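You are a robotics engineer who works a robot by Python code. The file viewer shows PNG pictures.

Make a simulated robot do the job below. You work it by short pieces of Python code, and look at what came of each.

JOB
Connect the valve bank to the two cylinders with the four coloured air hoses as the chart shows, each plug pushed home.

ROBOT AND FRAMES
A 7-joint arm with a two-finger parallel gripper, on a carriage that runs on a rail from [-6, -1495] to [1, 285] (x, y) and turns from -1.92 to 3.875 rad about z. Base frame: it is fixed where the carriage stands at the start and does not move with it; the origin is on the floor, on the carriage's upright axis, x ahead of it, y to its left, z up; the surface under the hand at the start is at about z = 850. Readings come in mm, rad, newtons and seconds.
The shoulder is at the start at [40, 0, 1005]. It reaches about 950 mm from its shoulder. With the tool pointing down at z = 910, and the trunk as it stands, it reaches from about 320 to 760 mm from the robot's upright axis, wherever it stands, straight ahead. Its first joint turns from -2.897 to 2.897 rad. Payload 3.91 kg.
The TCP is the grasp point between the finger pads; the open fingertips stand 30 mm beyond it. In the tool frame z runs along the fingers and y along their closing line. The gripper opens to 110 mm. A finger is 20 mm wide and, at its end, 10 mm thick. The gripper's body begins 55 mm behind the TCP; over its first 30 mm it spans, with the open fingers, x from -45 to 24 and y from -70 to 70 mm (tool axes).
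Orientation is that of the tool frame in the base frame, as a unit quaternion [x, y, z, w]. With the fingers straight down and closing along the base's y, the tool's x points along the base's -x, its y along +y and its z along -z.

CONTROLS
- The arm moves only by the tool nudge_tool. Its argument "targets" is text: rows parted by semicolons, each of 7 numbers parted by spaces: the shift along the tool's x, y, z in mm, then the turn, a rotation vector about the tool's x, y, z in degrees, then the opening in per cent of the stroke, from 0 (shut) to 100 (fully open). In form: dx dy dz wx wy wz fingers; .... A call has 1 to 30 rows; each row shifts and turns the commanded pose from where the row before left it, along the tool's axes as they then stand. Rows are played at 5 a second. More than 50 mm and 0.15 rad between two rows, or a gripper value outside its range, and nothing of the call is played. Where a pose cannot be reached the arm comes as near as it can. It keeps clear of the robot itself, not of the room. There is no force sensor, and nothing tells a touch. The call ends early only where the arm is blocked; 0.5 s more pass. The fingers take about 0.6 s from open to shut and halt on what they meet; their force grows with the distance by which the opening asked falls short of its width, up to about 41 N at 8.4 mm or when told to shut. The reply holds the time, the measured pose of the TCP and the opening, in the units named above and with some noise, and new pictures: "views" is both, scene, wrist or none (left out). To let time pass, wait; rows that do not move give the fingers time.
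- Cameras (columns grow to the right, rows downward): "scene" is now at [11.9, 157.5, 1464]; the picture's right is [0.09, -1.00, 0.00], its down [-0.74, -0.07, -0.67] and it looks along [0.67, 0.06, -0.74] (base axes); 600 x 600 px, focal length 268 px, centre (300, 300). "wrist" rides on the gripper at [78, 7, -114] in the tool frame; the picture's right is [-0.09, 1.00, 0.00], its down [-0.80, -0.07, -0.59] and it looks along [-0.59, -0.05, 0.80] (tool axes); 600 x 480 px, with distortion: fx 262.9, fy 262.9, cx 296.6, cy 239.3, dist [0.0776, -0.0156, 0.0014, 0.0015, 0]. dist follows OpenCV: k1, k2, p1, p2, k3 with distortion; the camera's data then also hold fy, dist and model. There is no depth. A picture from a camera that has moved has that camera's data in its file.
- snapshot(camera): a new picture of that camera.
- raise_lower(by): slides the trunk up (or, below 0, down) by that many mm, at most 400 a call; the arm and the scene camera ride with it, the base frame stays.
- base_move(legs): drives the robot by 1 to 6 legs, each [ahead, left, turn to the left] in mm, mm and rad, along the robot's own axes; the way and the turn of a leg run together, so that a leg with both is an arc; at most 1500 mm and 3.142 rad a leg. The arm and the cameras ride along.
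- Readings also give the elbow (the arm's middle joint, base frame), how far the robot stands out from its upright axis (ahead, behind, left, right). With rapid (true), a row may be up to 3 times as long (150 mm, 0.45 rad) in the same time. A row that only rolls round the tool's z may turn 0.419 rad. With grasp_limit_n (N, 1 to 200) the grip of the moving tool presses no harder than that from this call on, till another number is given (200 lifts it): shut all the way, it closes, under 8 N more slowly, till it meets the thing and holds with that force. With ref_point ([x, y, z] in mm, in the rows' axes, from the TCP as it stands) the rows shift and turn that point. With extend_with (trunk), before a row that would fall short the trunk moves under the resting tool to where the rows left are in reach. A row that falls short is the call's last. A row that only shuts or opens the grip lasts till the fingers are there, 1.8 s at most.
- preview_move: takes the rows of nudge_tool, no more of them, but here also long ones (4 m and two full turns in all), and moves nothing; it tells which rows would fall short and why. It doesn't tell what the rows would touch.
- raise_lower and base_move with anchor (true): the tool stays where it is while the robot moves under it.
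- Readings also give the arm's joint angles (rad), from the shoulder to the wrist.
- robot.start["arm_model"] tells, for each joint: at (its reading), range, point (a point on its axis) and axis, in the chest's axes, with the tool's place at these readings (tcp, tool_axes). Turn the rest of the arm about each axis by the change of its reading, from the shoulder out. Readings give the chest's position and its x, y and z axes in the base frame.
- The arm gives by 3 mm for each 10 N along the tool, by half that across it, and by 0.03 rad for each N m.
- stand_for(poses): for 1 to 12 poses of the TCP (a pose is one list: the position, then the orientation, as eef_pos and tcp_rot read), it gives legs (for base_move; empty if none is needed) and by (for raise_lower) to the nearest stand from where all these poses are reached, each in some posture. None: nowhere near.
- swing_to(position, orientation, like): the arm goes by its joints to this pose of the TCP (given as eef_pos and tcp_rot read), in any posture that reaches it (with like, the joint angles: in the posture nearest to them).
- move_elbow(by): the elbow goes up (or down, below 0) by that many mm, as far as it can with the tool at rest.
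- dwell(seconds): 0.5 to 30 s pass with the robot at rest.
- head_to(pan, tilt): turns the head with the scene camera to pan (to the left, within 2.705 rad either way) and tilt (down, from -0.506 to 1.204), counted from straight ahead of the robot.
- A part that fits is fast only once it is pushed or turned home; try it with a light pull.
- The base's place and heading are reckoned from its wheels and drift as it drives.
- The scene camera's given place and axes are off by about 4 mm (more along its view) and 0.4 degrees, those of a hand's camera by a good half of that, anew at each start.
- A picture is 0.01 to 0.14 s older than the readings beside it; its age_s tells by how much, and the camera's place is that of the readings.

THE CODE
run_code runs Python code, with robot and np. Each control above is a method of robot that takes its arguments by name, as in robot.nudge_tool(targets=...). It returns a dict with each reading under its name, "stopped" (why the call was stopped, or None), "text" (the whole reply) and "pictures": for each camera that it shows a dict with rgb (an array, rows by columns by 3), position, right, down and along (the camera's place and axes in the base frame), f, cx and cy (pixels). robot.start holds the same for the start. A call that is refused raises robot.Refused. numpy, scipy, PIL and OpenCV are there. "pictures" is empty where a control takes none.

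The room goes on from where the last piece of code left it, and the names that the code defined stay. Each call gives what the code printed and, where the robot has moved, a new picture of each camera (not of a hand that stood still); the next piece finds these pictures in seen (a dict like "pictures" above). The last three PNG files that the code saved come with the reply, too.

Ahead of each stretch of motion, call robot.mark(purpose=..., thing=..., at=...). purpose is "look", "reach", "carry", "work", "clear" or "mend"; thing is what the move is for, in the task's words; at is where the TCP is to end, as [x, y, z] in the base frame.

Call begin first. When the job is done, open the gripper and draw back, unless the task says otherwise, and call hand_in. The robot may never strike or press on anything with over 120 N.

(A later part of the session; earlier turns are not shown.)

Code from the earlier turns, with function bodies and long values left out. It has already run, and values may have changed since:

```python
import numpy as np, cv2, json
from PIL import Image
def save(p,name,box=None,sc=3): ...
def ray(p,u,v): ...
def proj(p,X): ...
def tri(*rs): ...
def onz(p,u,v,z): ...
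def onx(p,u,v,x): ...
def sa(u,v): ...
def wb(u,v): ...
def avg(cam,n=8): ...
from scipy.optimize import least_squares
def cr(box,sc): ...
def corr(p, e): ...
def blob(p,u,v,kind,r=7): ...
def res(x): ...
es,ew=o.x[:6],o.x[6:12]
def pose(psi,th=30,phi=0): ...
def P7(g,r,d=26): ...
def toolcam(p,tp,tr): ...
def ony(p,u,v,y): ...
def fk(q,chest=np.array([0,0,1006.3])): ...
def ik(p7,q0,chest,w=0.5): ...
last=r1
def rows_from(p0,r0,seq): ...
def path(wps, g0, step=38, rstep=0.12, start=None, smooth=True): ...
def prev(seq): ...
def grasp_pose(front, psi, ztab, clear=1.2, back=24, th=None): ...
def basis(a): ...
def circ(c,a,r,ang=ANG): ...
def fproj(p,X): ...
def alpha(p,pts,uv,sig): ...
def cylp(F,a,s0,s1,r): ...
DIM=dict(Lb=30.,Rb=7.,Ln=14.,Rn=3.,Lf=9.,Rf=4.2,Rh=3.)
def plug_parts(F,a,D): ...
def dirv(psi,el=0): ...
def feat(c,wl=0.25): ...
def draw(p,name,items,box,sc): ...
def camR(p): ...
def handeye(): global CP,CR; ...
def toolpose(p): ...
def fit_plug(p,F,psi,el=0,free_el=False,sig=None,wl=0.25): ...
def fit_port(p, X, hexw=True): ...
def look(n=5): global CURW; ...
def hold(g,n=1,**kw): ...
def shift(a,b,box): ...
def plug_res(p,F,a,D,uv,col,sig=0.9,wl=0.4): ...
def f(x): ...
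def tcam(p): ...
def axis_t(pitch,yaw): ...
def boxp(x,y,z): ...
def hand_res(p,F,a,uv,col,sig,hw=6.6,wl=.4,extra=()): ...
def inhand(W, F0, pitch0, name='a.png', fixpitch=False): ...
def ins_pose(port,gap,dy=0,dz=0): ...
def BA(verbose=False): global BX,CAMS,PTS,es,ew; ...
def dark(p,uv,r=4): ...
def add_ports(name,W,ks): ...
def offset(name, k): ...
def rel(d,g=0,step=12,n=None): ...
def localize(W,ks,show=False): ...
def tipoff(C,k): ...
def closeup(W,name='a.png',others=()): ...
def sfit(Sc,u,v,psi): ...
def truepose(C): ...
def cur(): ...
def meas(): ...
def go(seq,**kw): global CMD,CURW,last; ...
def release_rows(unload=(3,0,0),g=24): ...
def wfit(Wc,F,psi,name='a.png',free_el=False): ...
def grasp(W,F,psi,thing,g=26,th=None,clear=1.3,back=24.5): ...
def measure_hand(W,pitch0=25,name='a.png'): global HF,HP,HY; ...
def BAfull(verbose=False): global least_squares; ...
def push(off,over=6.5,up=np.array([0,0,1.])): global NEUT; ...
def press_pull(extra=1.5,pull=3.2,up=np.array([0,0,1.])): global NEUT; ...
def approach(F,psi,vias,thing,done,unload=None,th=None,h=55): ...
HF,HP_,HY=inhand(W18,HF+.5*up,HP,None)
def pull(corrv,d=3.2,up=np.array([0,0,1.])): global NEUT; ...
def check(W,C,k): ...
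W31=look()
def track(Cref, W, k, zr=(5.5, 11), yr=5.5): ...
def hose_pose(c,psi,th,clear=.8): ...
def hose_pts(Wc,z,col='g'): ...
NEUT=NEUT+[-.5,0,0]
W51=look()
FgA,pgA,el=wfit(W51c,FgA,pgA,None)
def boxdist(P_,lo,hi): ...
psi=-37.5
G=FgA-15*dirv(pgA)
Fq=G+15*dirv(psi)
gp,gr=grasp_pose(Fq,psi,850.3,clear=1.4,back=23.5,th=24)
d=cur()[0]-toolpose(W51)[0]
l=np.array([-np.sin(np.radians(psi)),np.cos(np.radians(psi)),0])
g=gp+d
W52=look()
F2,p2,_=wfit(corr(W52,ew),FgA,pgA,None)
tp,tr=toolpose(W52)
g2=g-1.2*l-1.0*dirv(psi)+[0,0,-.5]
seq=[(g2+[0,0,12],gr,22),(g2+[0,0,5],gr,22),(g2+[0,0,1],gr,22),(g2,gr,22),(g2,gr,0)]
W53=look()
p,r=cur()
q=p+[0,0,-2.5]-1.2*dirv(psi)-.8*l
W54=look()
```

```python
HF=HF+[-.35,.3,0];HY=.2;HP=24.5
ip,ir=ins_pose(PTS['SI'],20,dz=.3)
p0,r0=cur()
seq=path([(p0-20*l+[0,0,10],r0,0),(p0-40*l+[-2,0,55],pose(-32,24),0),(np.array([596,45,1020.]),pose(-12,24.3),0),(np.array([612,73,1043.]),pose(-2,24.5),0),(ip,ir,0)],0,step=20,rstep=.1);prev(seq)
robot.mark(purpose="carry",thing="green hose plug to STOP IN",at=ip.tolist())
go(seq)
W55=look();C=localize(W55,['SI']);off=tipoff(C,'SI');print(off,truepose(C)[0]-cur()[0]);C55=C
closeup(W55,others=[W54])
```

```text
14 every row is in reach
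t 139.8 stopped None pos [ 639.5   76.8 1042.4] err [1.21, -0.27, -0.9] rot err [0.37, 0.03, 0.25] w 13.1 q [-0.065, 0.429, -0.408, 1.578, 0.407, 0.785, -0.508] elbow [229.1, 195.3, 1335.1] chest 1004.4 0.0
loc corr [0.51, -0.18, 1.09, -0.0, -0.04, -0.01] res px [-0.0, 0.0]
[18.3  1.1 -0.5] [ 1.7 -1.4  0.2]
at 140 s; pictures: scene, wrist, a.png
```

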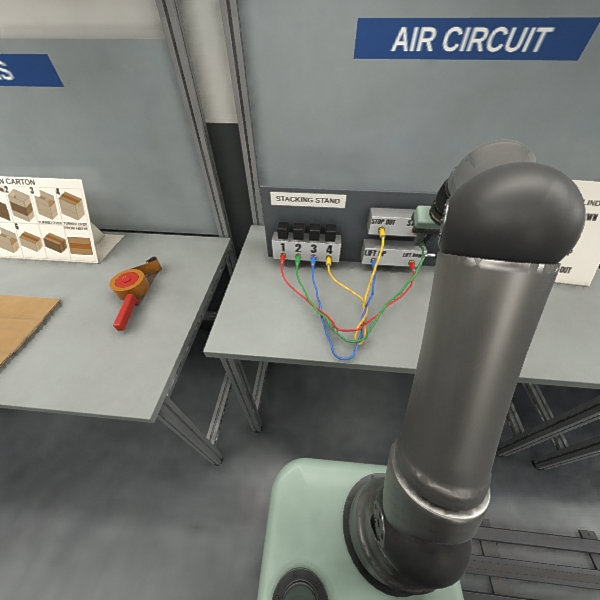

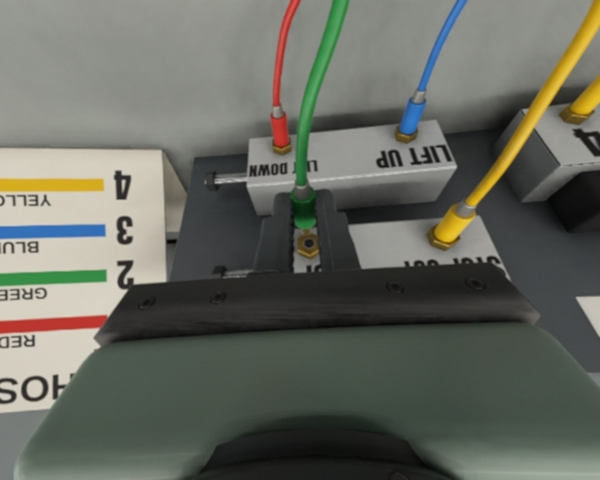

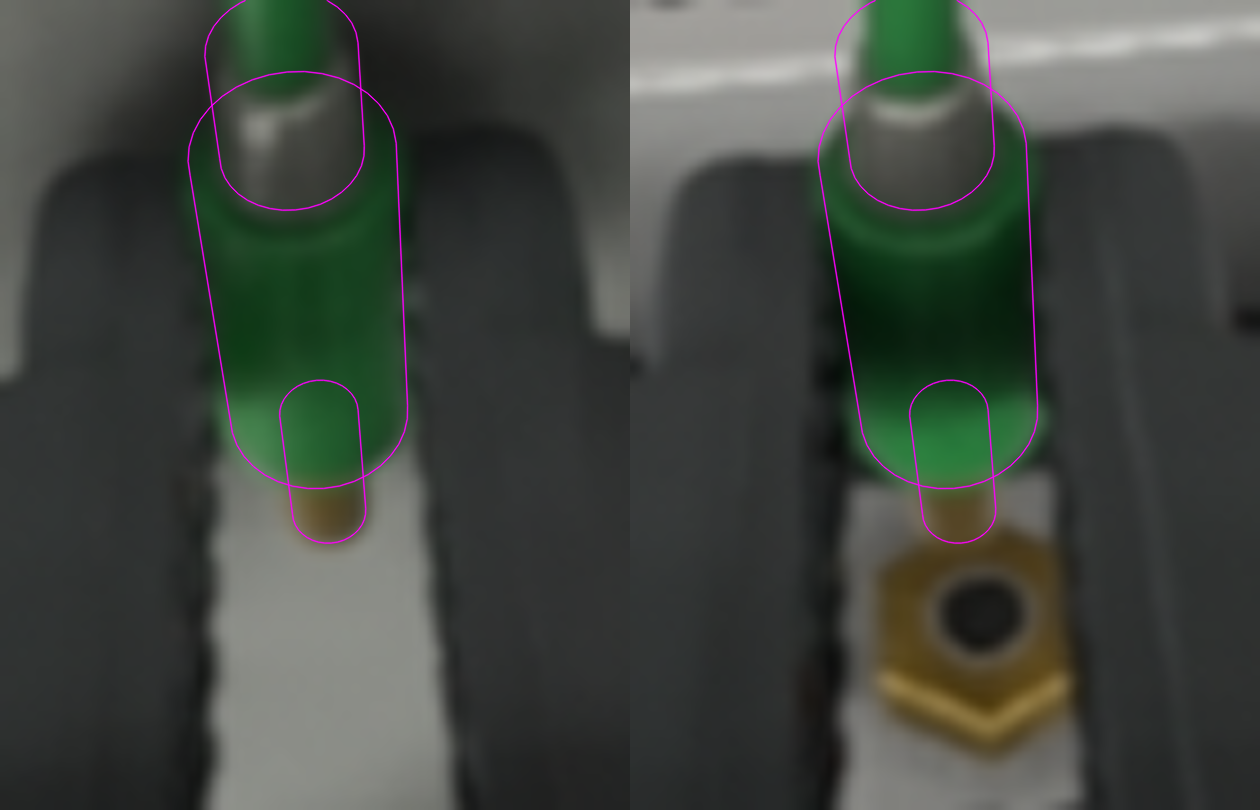

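```python
robot.mark(purpose="work",thing="green hose plug into STOP IN",at=(cur()[0]+off+[14,0,0]).tolist())
go(rel(off+[-5,-.2,.3],step=7))
W56=look();C=track(C55,W56,'SI');off=tipoff(C,'SI');OFFS=truepose(C)[0]-cur()[0];print(off,OFFS);check(W56,C,'SI')
```

```text
t 140.7 stopped None pos [ 652.5   76.5 1042.1] err [0.87, -1.47, -0.99] rot err [0.33, -0.02, 0.32] w 13.1 q [-0.059, 0.461, -0.403, 1.534, 0.412, 0.798, -0.499] elbow [240.6, 194.7, 1329.0] chest 1004.4 0.0001
track [0.02, 0.4, 0.3]
[5.6 0.7 1.2] [ 1.1 -1.9 -1.3]
at 141 s; pictures: scene, wrist, a.png
```

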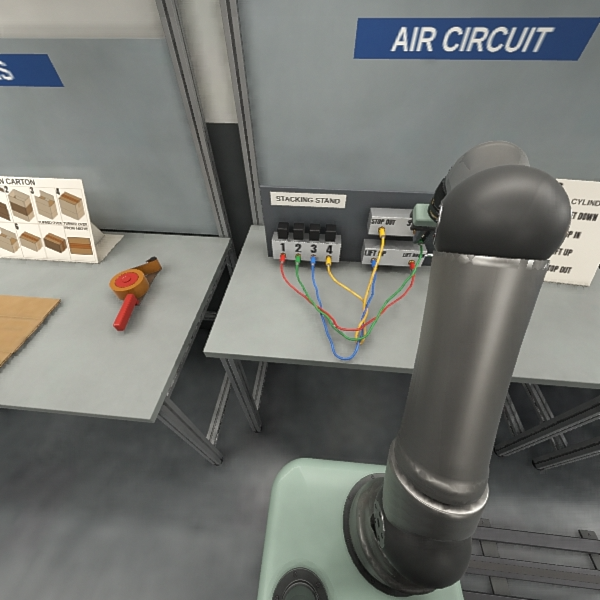

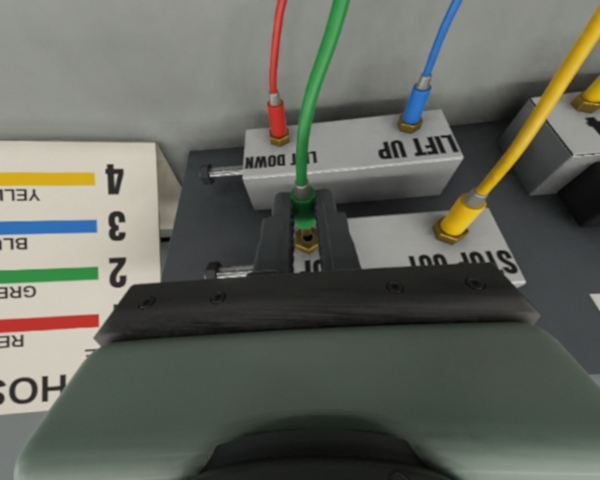

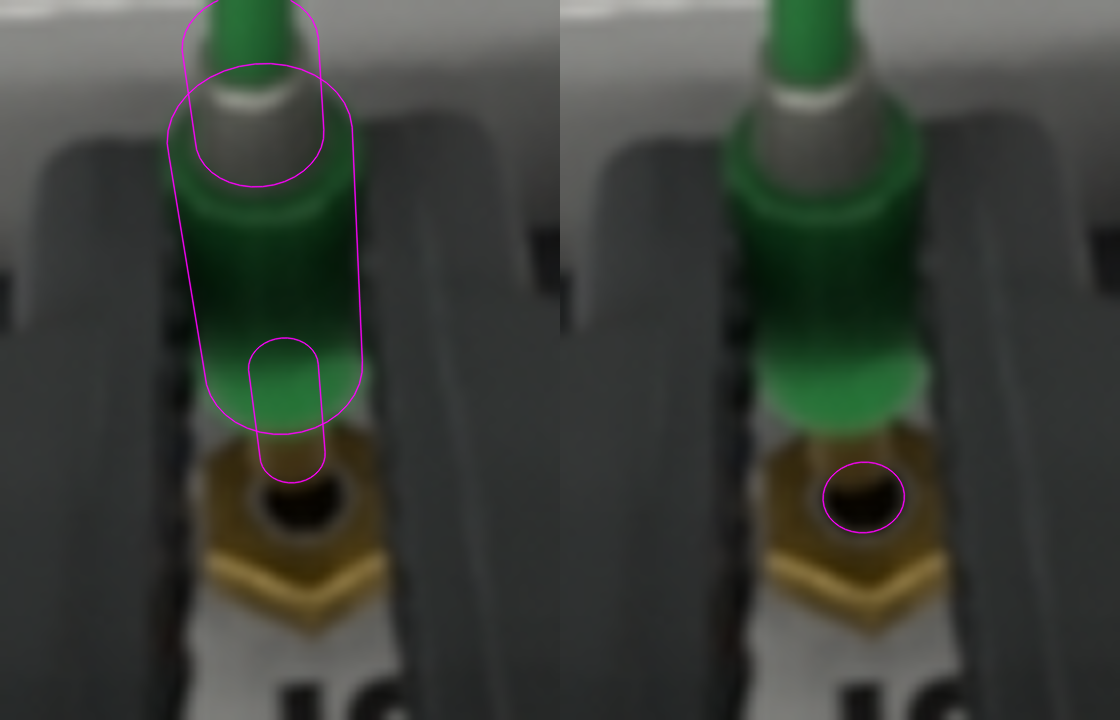

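```python
push(np.array([5.6,.6,1.1]),over=7.5)
W57=look();C=track(C55,W57,'SI',zr=(7.5,12.5));nc=truepose(C)[0]-OFFS-NEUT;print(tipoff(C,'SI'),nc);closeup(W57,others=[W56])
```

```text
t 142.4 stopped None pos [ 671.7   76.3 1044.4] err [-6.58, -2.26, 1.85] rot err [0.43, 0.77, 0.27] w 13.1 q [-0.051, 0.52, -0.4, 1.435, 0.41, 0.853, -0.473] elbow [257.2, 196.9, 1316.5] chest 1003.8 0.0017
track [0.08, 0.0, 0.2]
[-12.9  -0.1  -1.1] [-0.4  0.2  1.7]
at 142 s; pictures: scene, wrist, a.png
```

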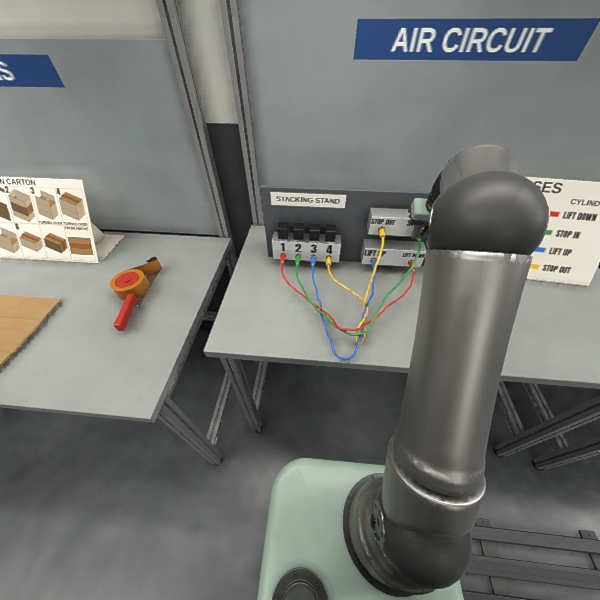

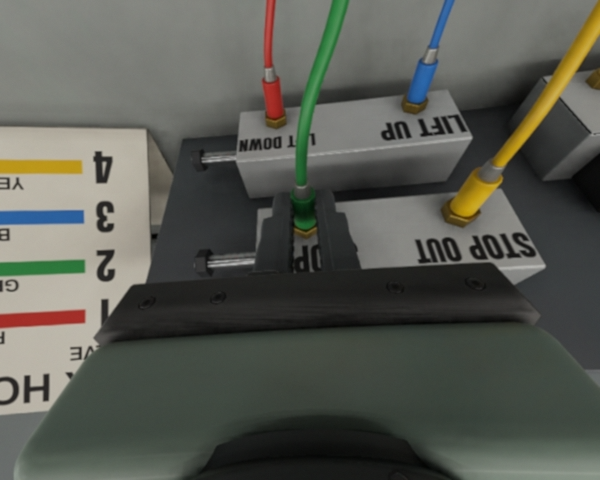

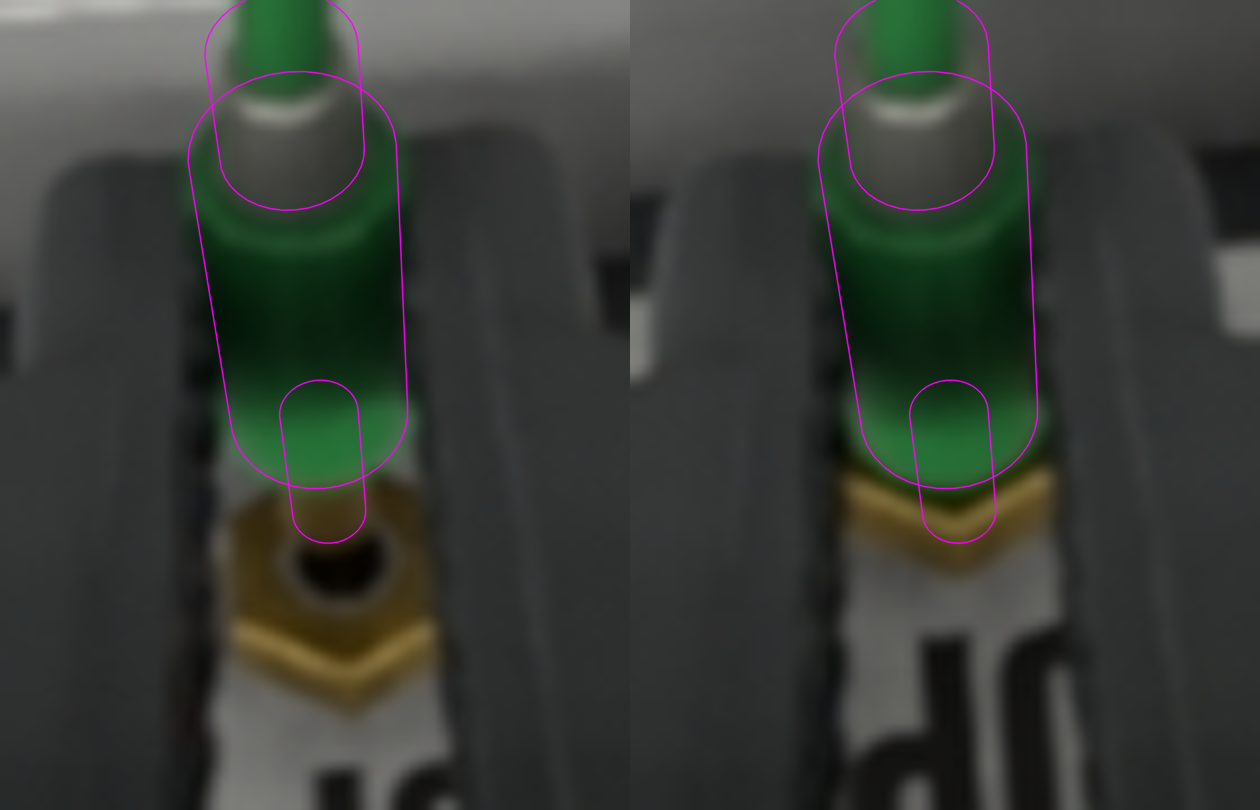

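```python
robot.mark(purpose="work",thing="light pull on green plug in STOP IN",at=meas()[0].tolist())
pull([-.2,.1,1.1],d=4.2)
W58=look();print(shift(W57,W58,(298,226,313,242)));closeup(W58,others=[W57])
def seated(W,ks,name,sc=7):
    Wc=corr(W,ew);ims=[];a=np.array([1.,0,0])
    for k in ks:
        c=np.clip(fproj(Wc,PTS[k]-[14,0,0])[0].astype(int),[36,36],[564,444]);hx=np.arange(6)*np.pi/3+np.pi/2
        ims.append(draw(Wc,None,[circ(PTS[k],a,10,hx)]+plug_parts(PTS[k],a,DIM)[1:3],(c[0]-36,c[1]-36,c[0]+36,c[1]+36),sc))
    Image.fromarray(np.hstack(ims)).save(name)
seated(W58,['LD','LU','SO'],'b.png')
```

```text
t 143.3 stopped None pos [ 670.1   77.5 1044.6] err [3.75, -1.17, -1.6] rot err [0.22, -0.32, 0.19] w 13.1 q [-0.054, 0.499, -0.398, 1.466, 0.41, 0.822, -0.478] elbow [256.0, 197.7, 1321.0] chest 1004.4 -0.001
[-0.019999999552965164, 0.46000000834465027]
at 143 s; pictures: scene, wrist, a.png, b.png
```

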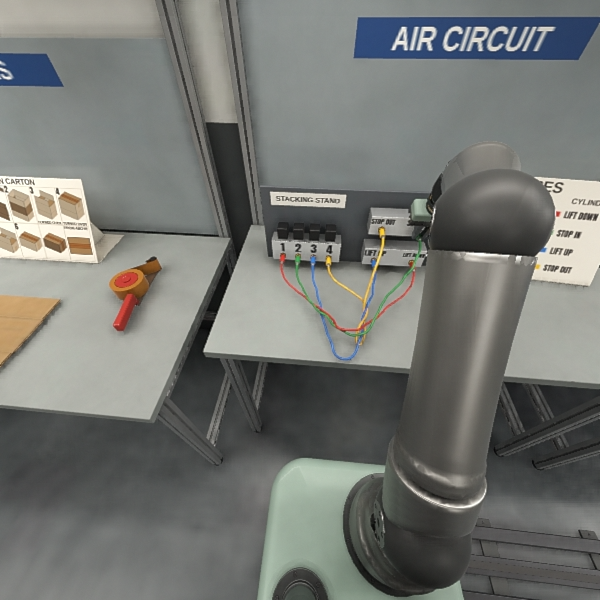

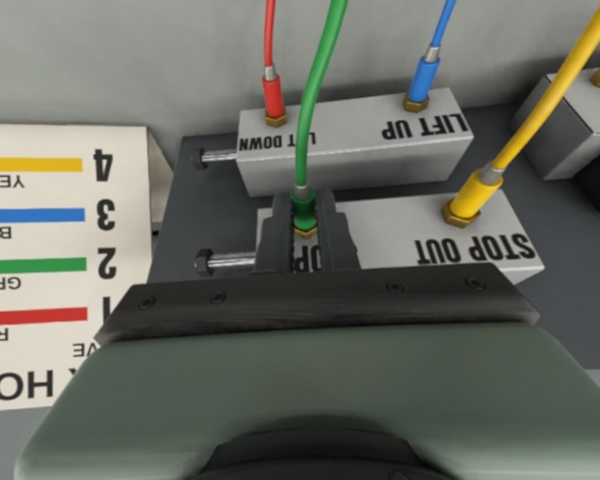

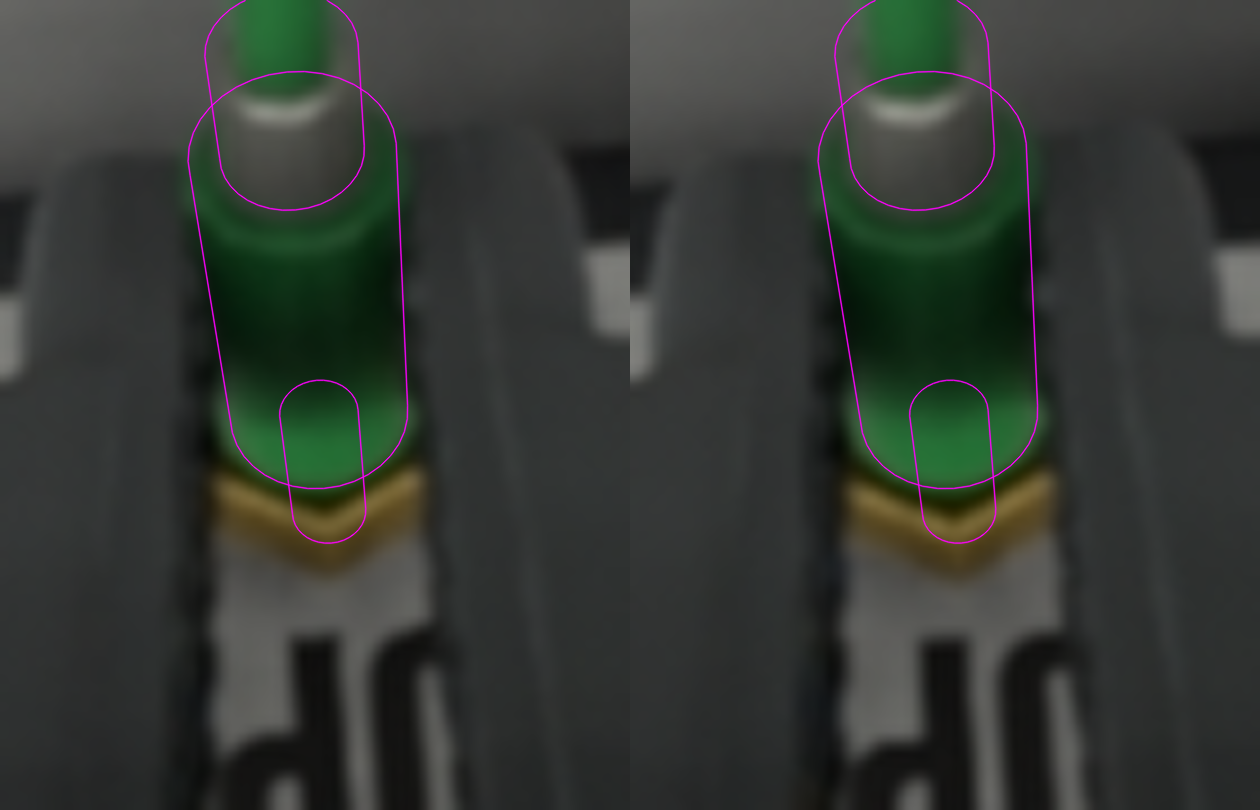

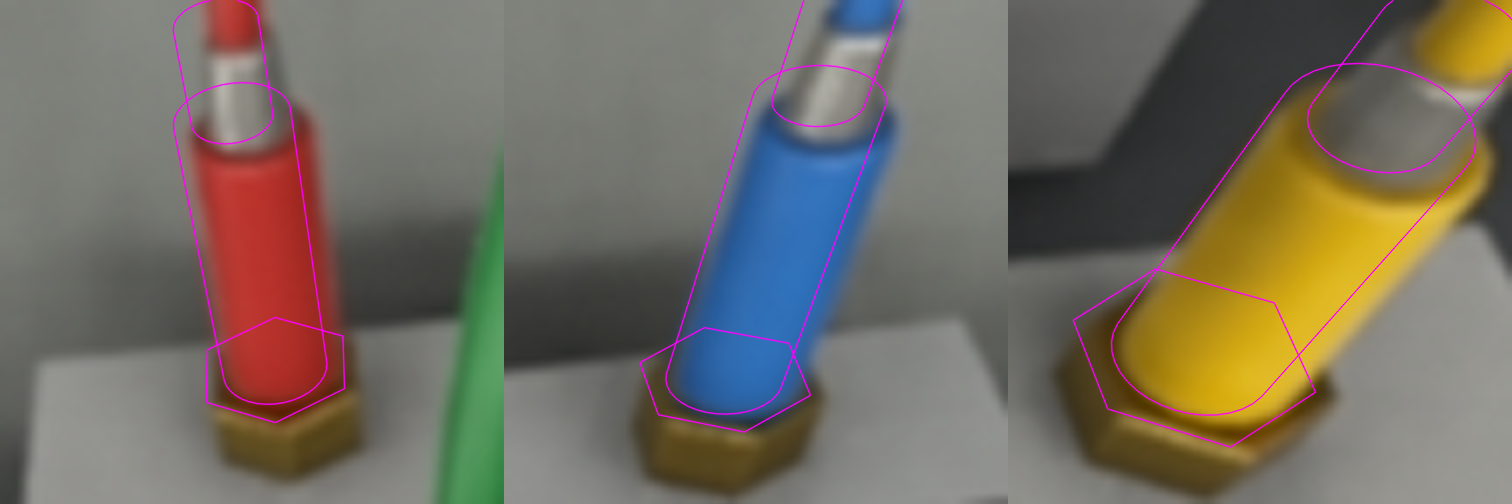

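```python
def fit_seated(W,k,show=False):
    Wc=corr(W,ew);hx=np.arange(6)*np.pi/3+np.pi/2;ax=np.array([1.,0,0])
    def parts(x):
        Pp=PTS[k]+[0,x[0],x[1]];a=dirv(x[3],x[4]);F=Pp-[x[2],0,0]
        return [np.vstack([circ(Pp,ax,10,hx),circ(Pp+6*ax,ax,10,hx)]),circ(Pp,ax,10,hx)]+[cylp(F,a,-29.8,0,6.7),circ(F-29.8*a,a,6.7),cylp(F,a,-39.2,-29.8,4.3),cylp(F,a,-46,-39.2,3.)]
    x=np.array([0,0,0,0,0,1.1])
    for it in range(3):
        ps=parts(x);q=fproj(Wc,np.vstack(ps[:5]));u0,v0=np.maximum(q.min(0)-5,0).astype(int);u1,v1=np.minimum(q.max(0)+6,[600,480]).astype(int)
        vv,uu=np.mgrid[v0:v1,u0:u1];uv=np.stack([uu.ravel(),vv.ravel()],1).astype(float)
        uv=uv[np.min([alpha(Wc,p_,uv,1)[1] for p_ in ps[:5]],0)<3];y=feat(Wc['rgb'][uv[:,1].astype(int),uv[:,0].astype(int)],.15)
        def f(x):
            Wt=np.zeros((len(uv),7));Wt[:,6]=1
            for i,p_ in enumerate(parts(x)):
                al=alpha(Wc,p_,uv,x[5])[0];Wt*=(1-al)[:,None];Wt[:,i]+=al
            c=np.linalg.solve(Wt.T@Wt+1e-2*np.eye(7),Wt.T@y);return np.append((Wt@c-y).ravel(),x[4]*20)
        x=least_squares(f,x,loss='soft_l1',f_scale=5,max_nfev=20).x
    c=np.clip(fproj(Wc,PTS[k]-[16,0,0])[0].astype(int),[36,36],[564,444])
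    print(k,'gap %.2f yaw %.1f el %.1f'%(x[2],x[3],x[4]));return draw(Wc,None,parts(x)[:5],(c[0]-36,c[1]-36,c[0]+36,c[1]+36),5)
ims=[fit_seated(W,'LD') for W in(W51,W55,W56,W58)];ims2=[fit_seated(W,'LU') for W in(W31,W55,W56,W58)]
Image.fromarray(np.vstack([np.hstack(ims),np.hstack(ims2)])).save('a.png')
```

```text
LD gap 1.25 yaw -2.0 el -0.0
LD gap 0.44 yaw -1.9 el 0.6
LD gap -0.08 yaw -1.6 el 0.2
LD gap 1.60 yaw -1.9 el -1.6
LU gap 0.70 yaw 1.7 el -0.1
LU gap 1.02 yaw 1.3 el -2.5
LU gap 1.26 yaw 1.7 el -3.1
LU gap 1.62 yaw 2.0 el -3.7
at 143 s; pictures: a.png
```

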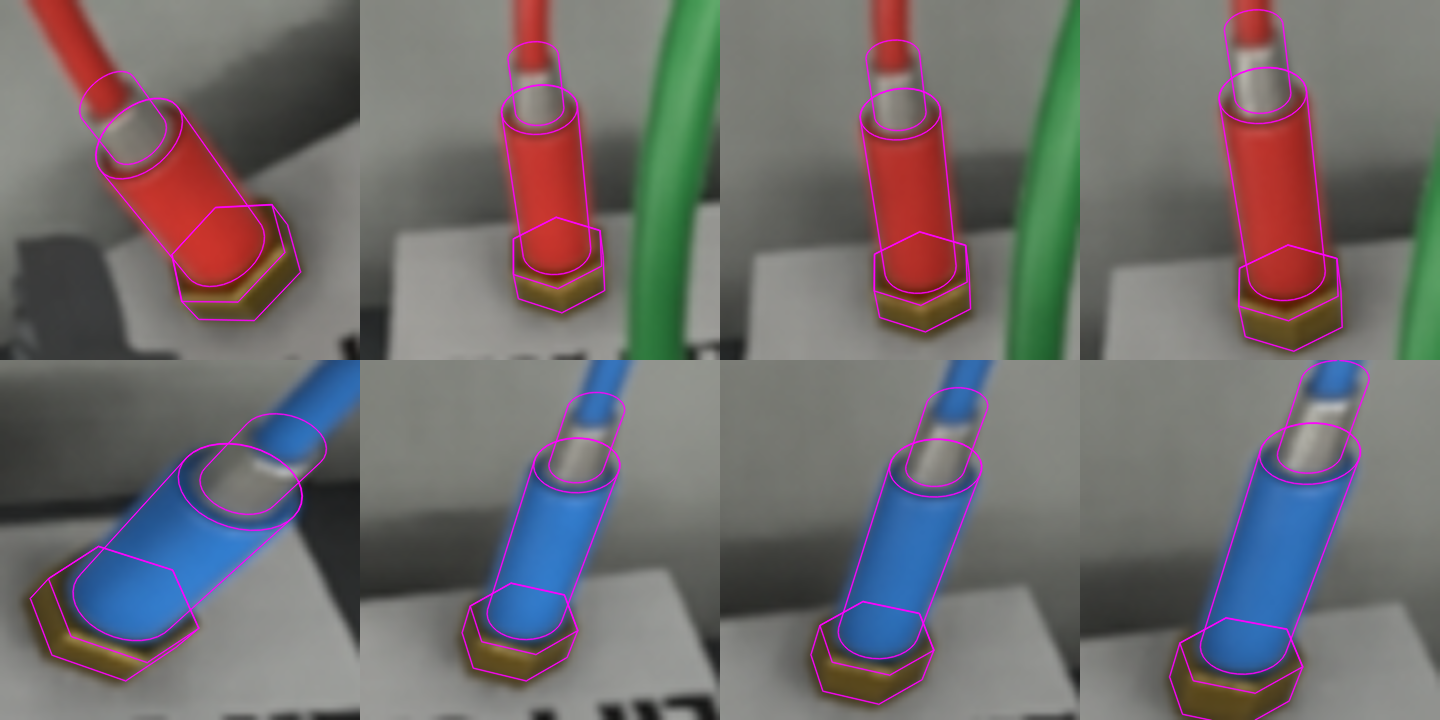

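```python
p,r=cur();rows,st=release_rows(NEUT+[-.3,0,0]-p);out=st[0]-36*st[1].apply([0,0,1.])
end=np.array([505,120,1150.])
seq=path([(out,st[1],25),(np.array([590,90,1125.]),st[1],60),(end,st[1],100)],24,start=st,step=32)
print(robot.preview_move(targets=rows_from(*cur(),rows+seq))['text'])
robot.mark(purpose="clear",thing="green hose plug in STOP IN",at=end.tolist())
go(rows+seq)
W59=look();S12=avg('scene',6)
save(W59,'a.png',(150,40,600,290),3.5);save(S12,'b.png',(260,195,450,375),7)
```

```text
every row is in reach
t 146.2 stopped None pos [ 506.7  118.4 1150.7] err [1.7, -1.59, 0.65] rot err [-0.03, 0.07, 0.35] w 109.8 q [-0.215, -0.021, -0.417, 1.827, 0.094, 0.916, -0.246] elbow [71.7, 186.8, 1382.9] chest 1003.9 -0.0001
at 146 s; pictures: scene, wrist, a.png, b.png
```

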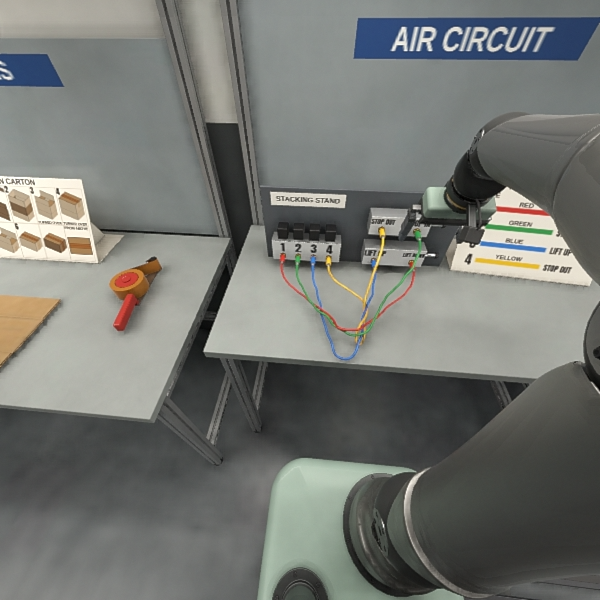

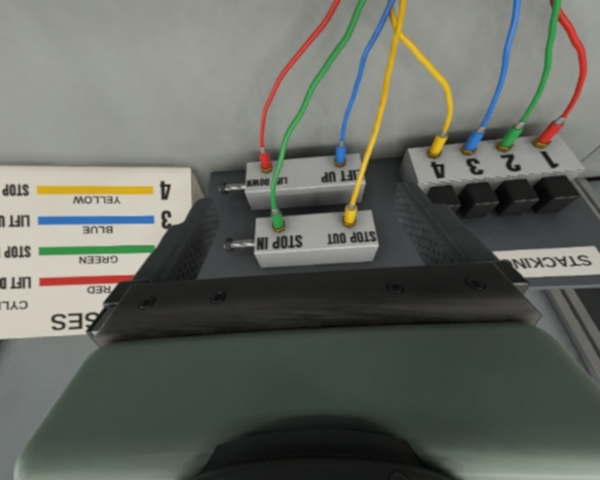

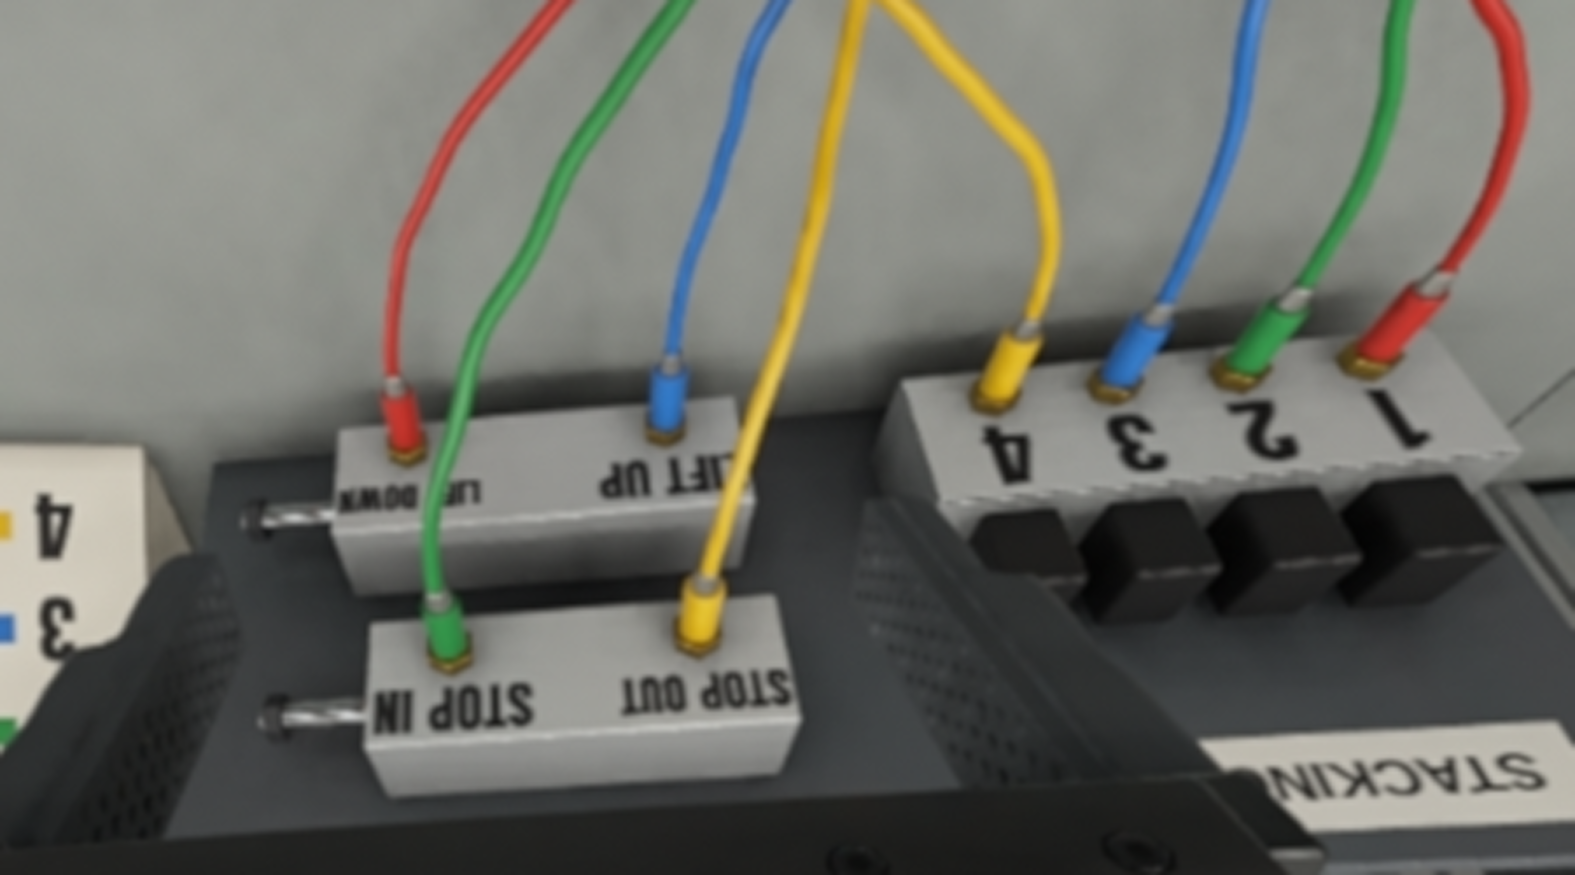

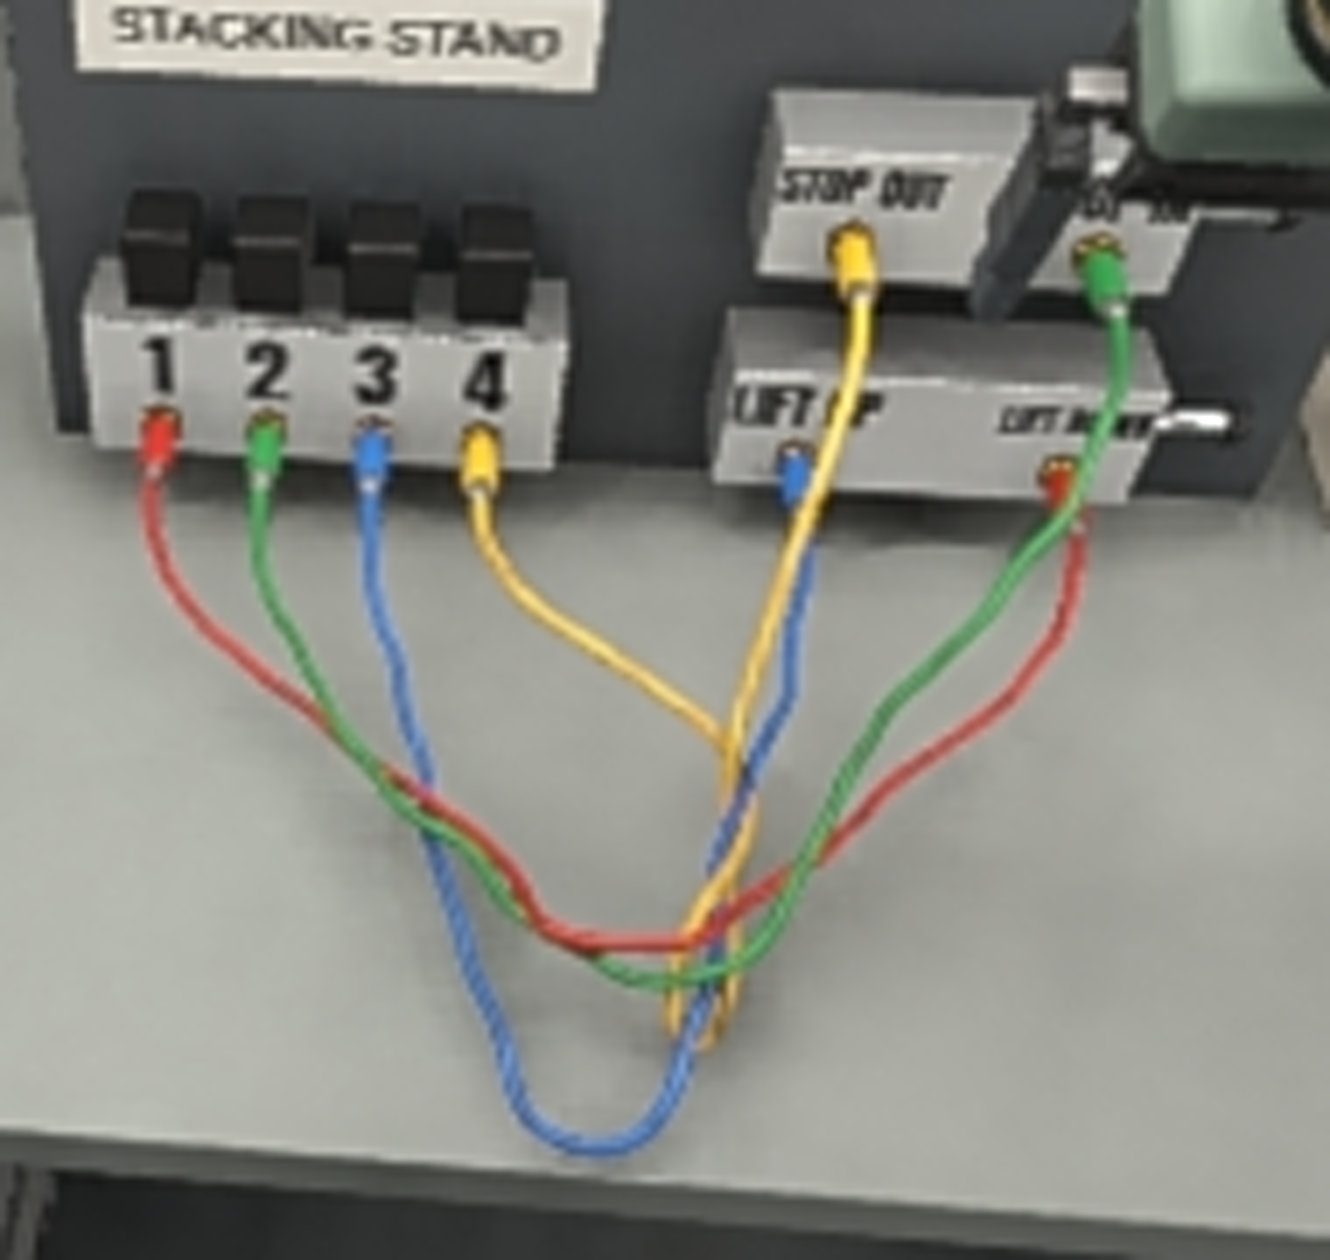

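Request:
hand_in()

```text
Handed in.
```

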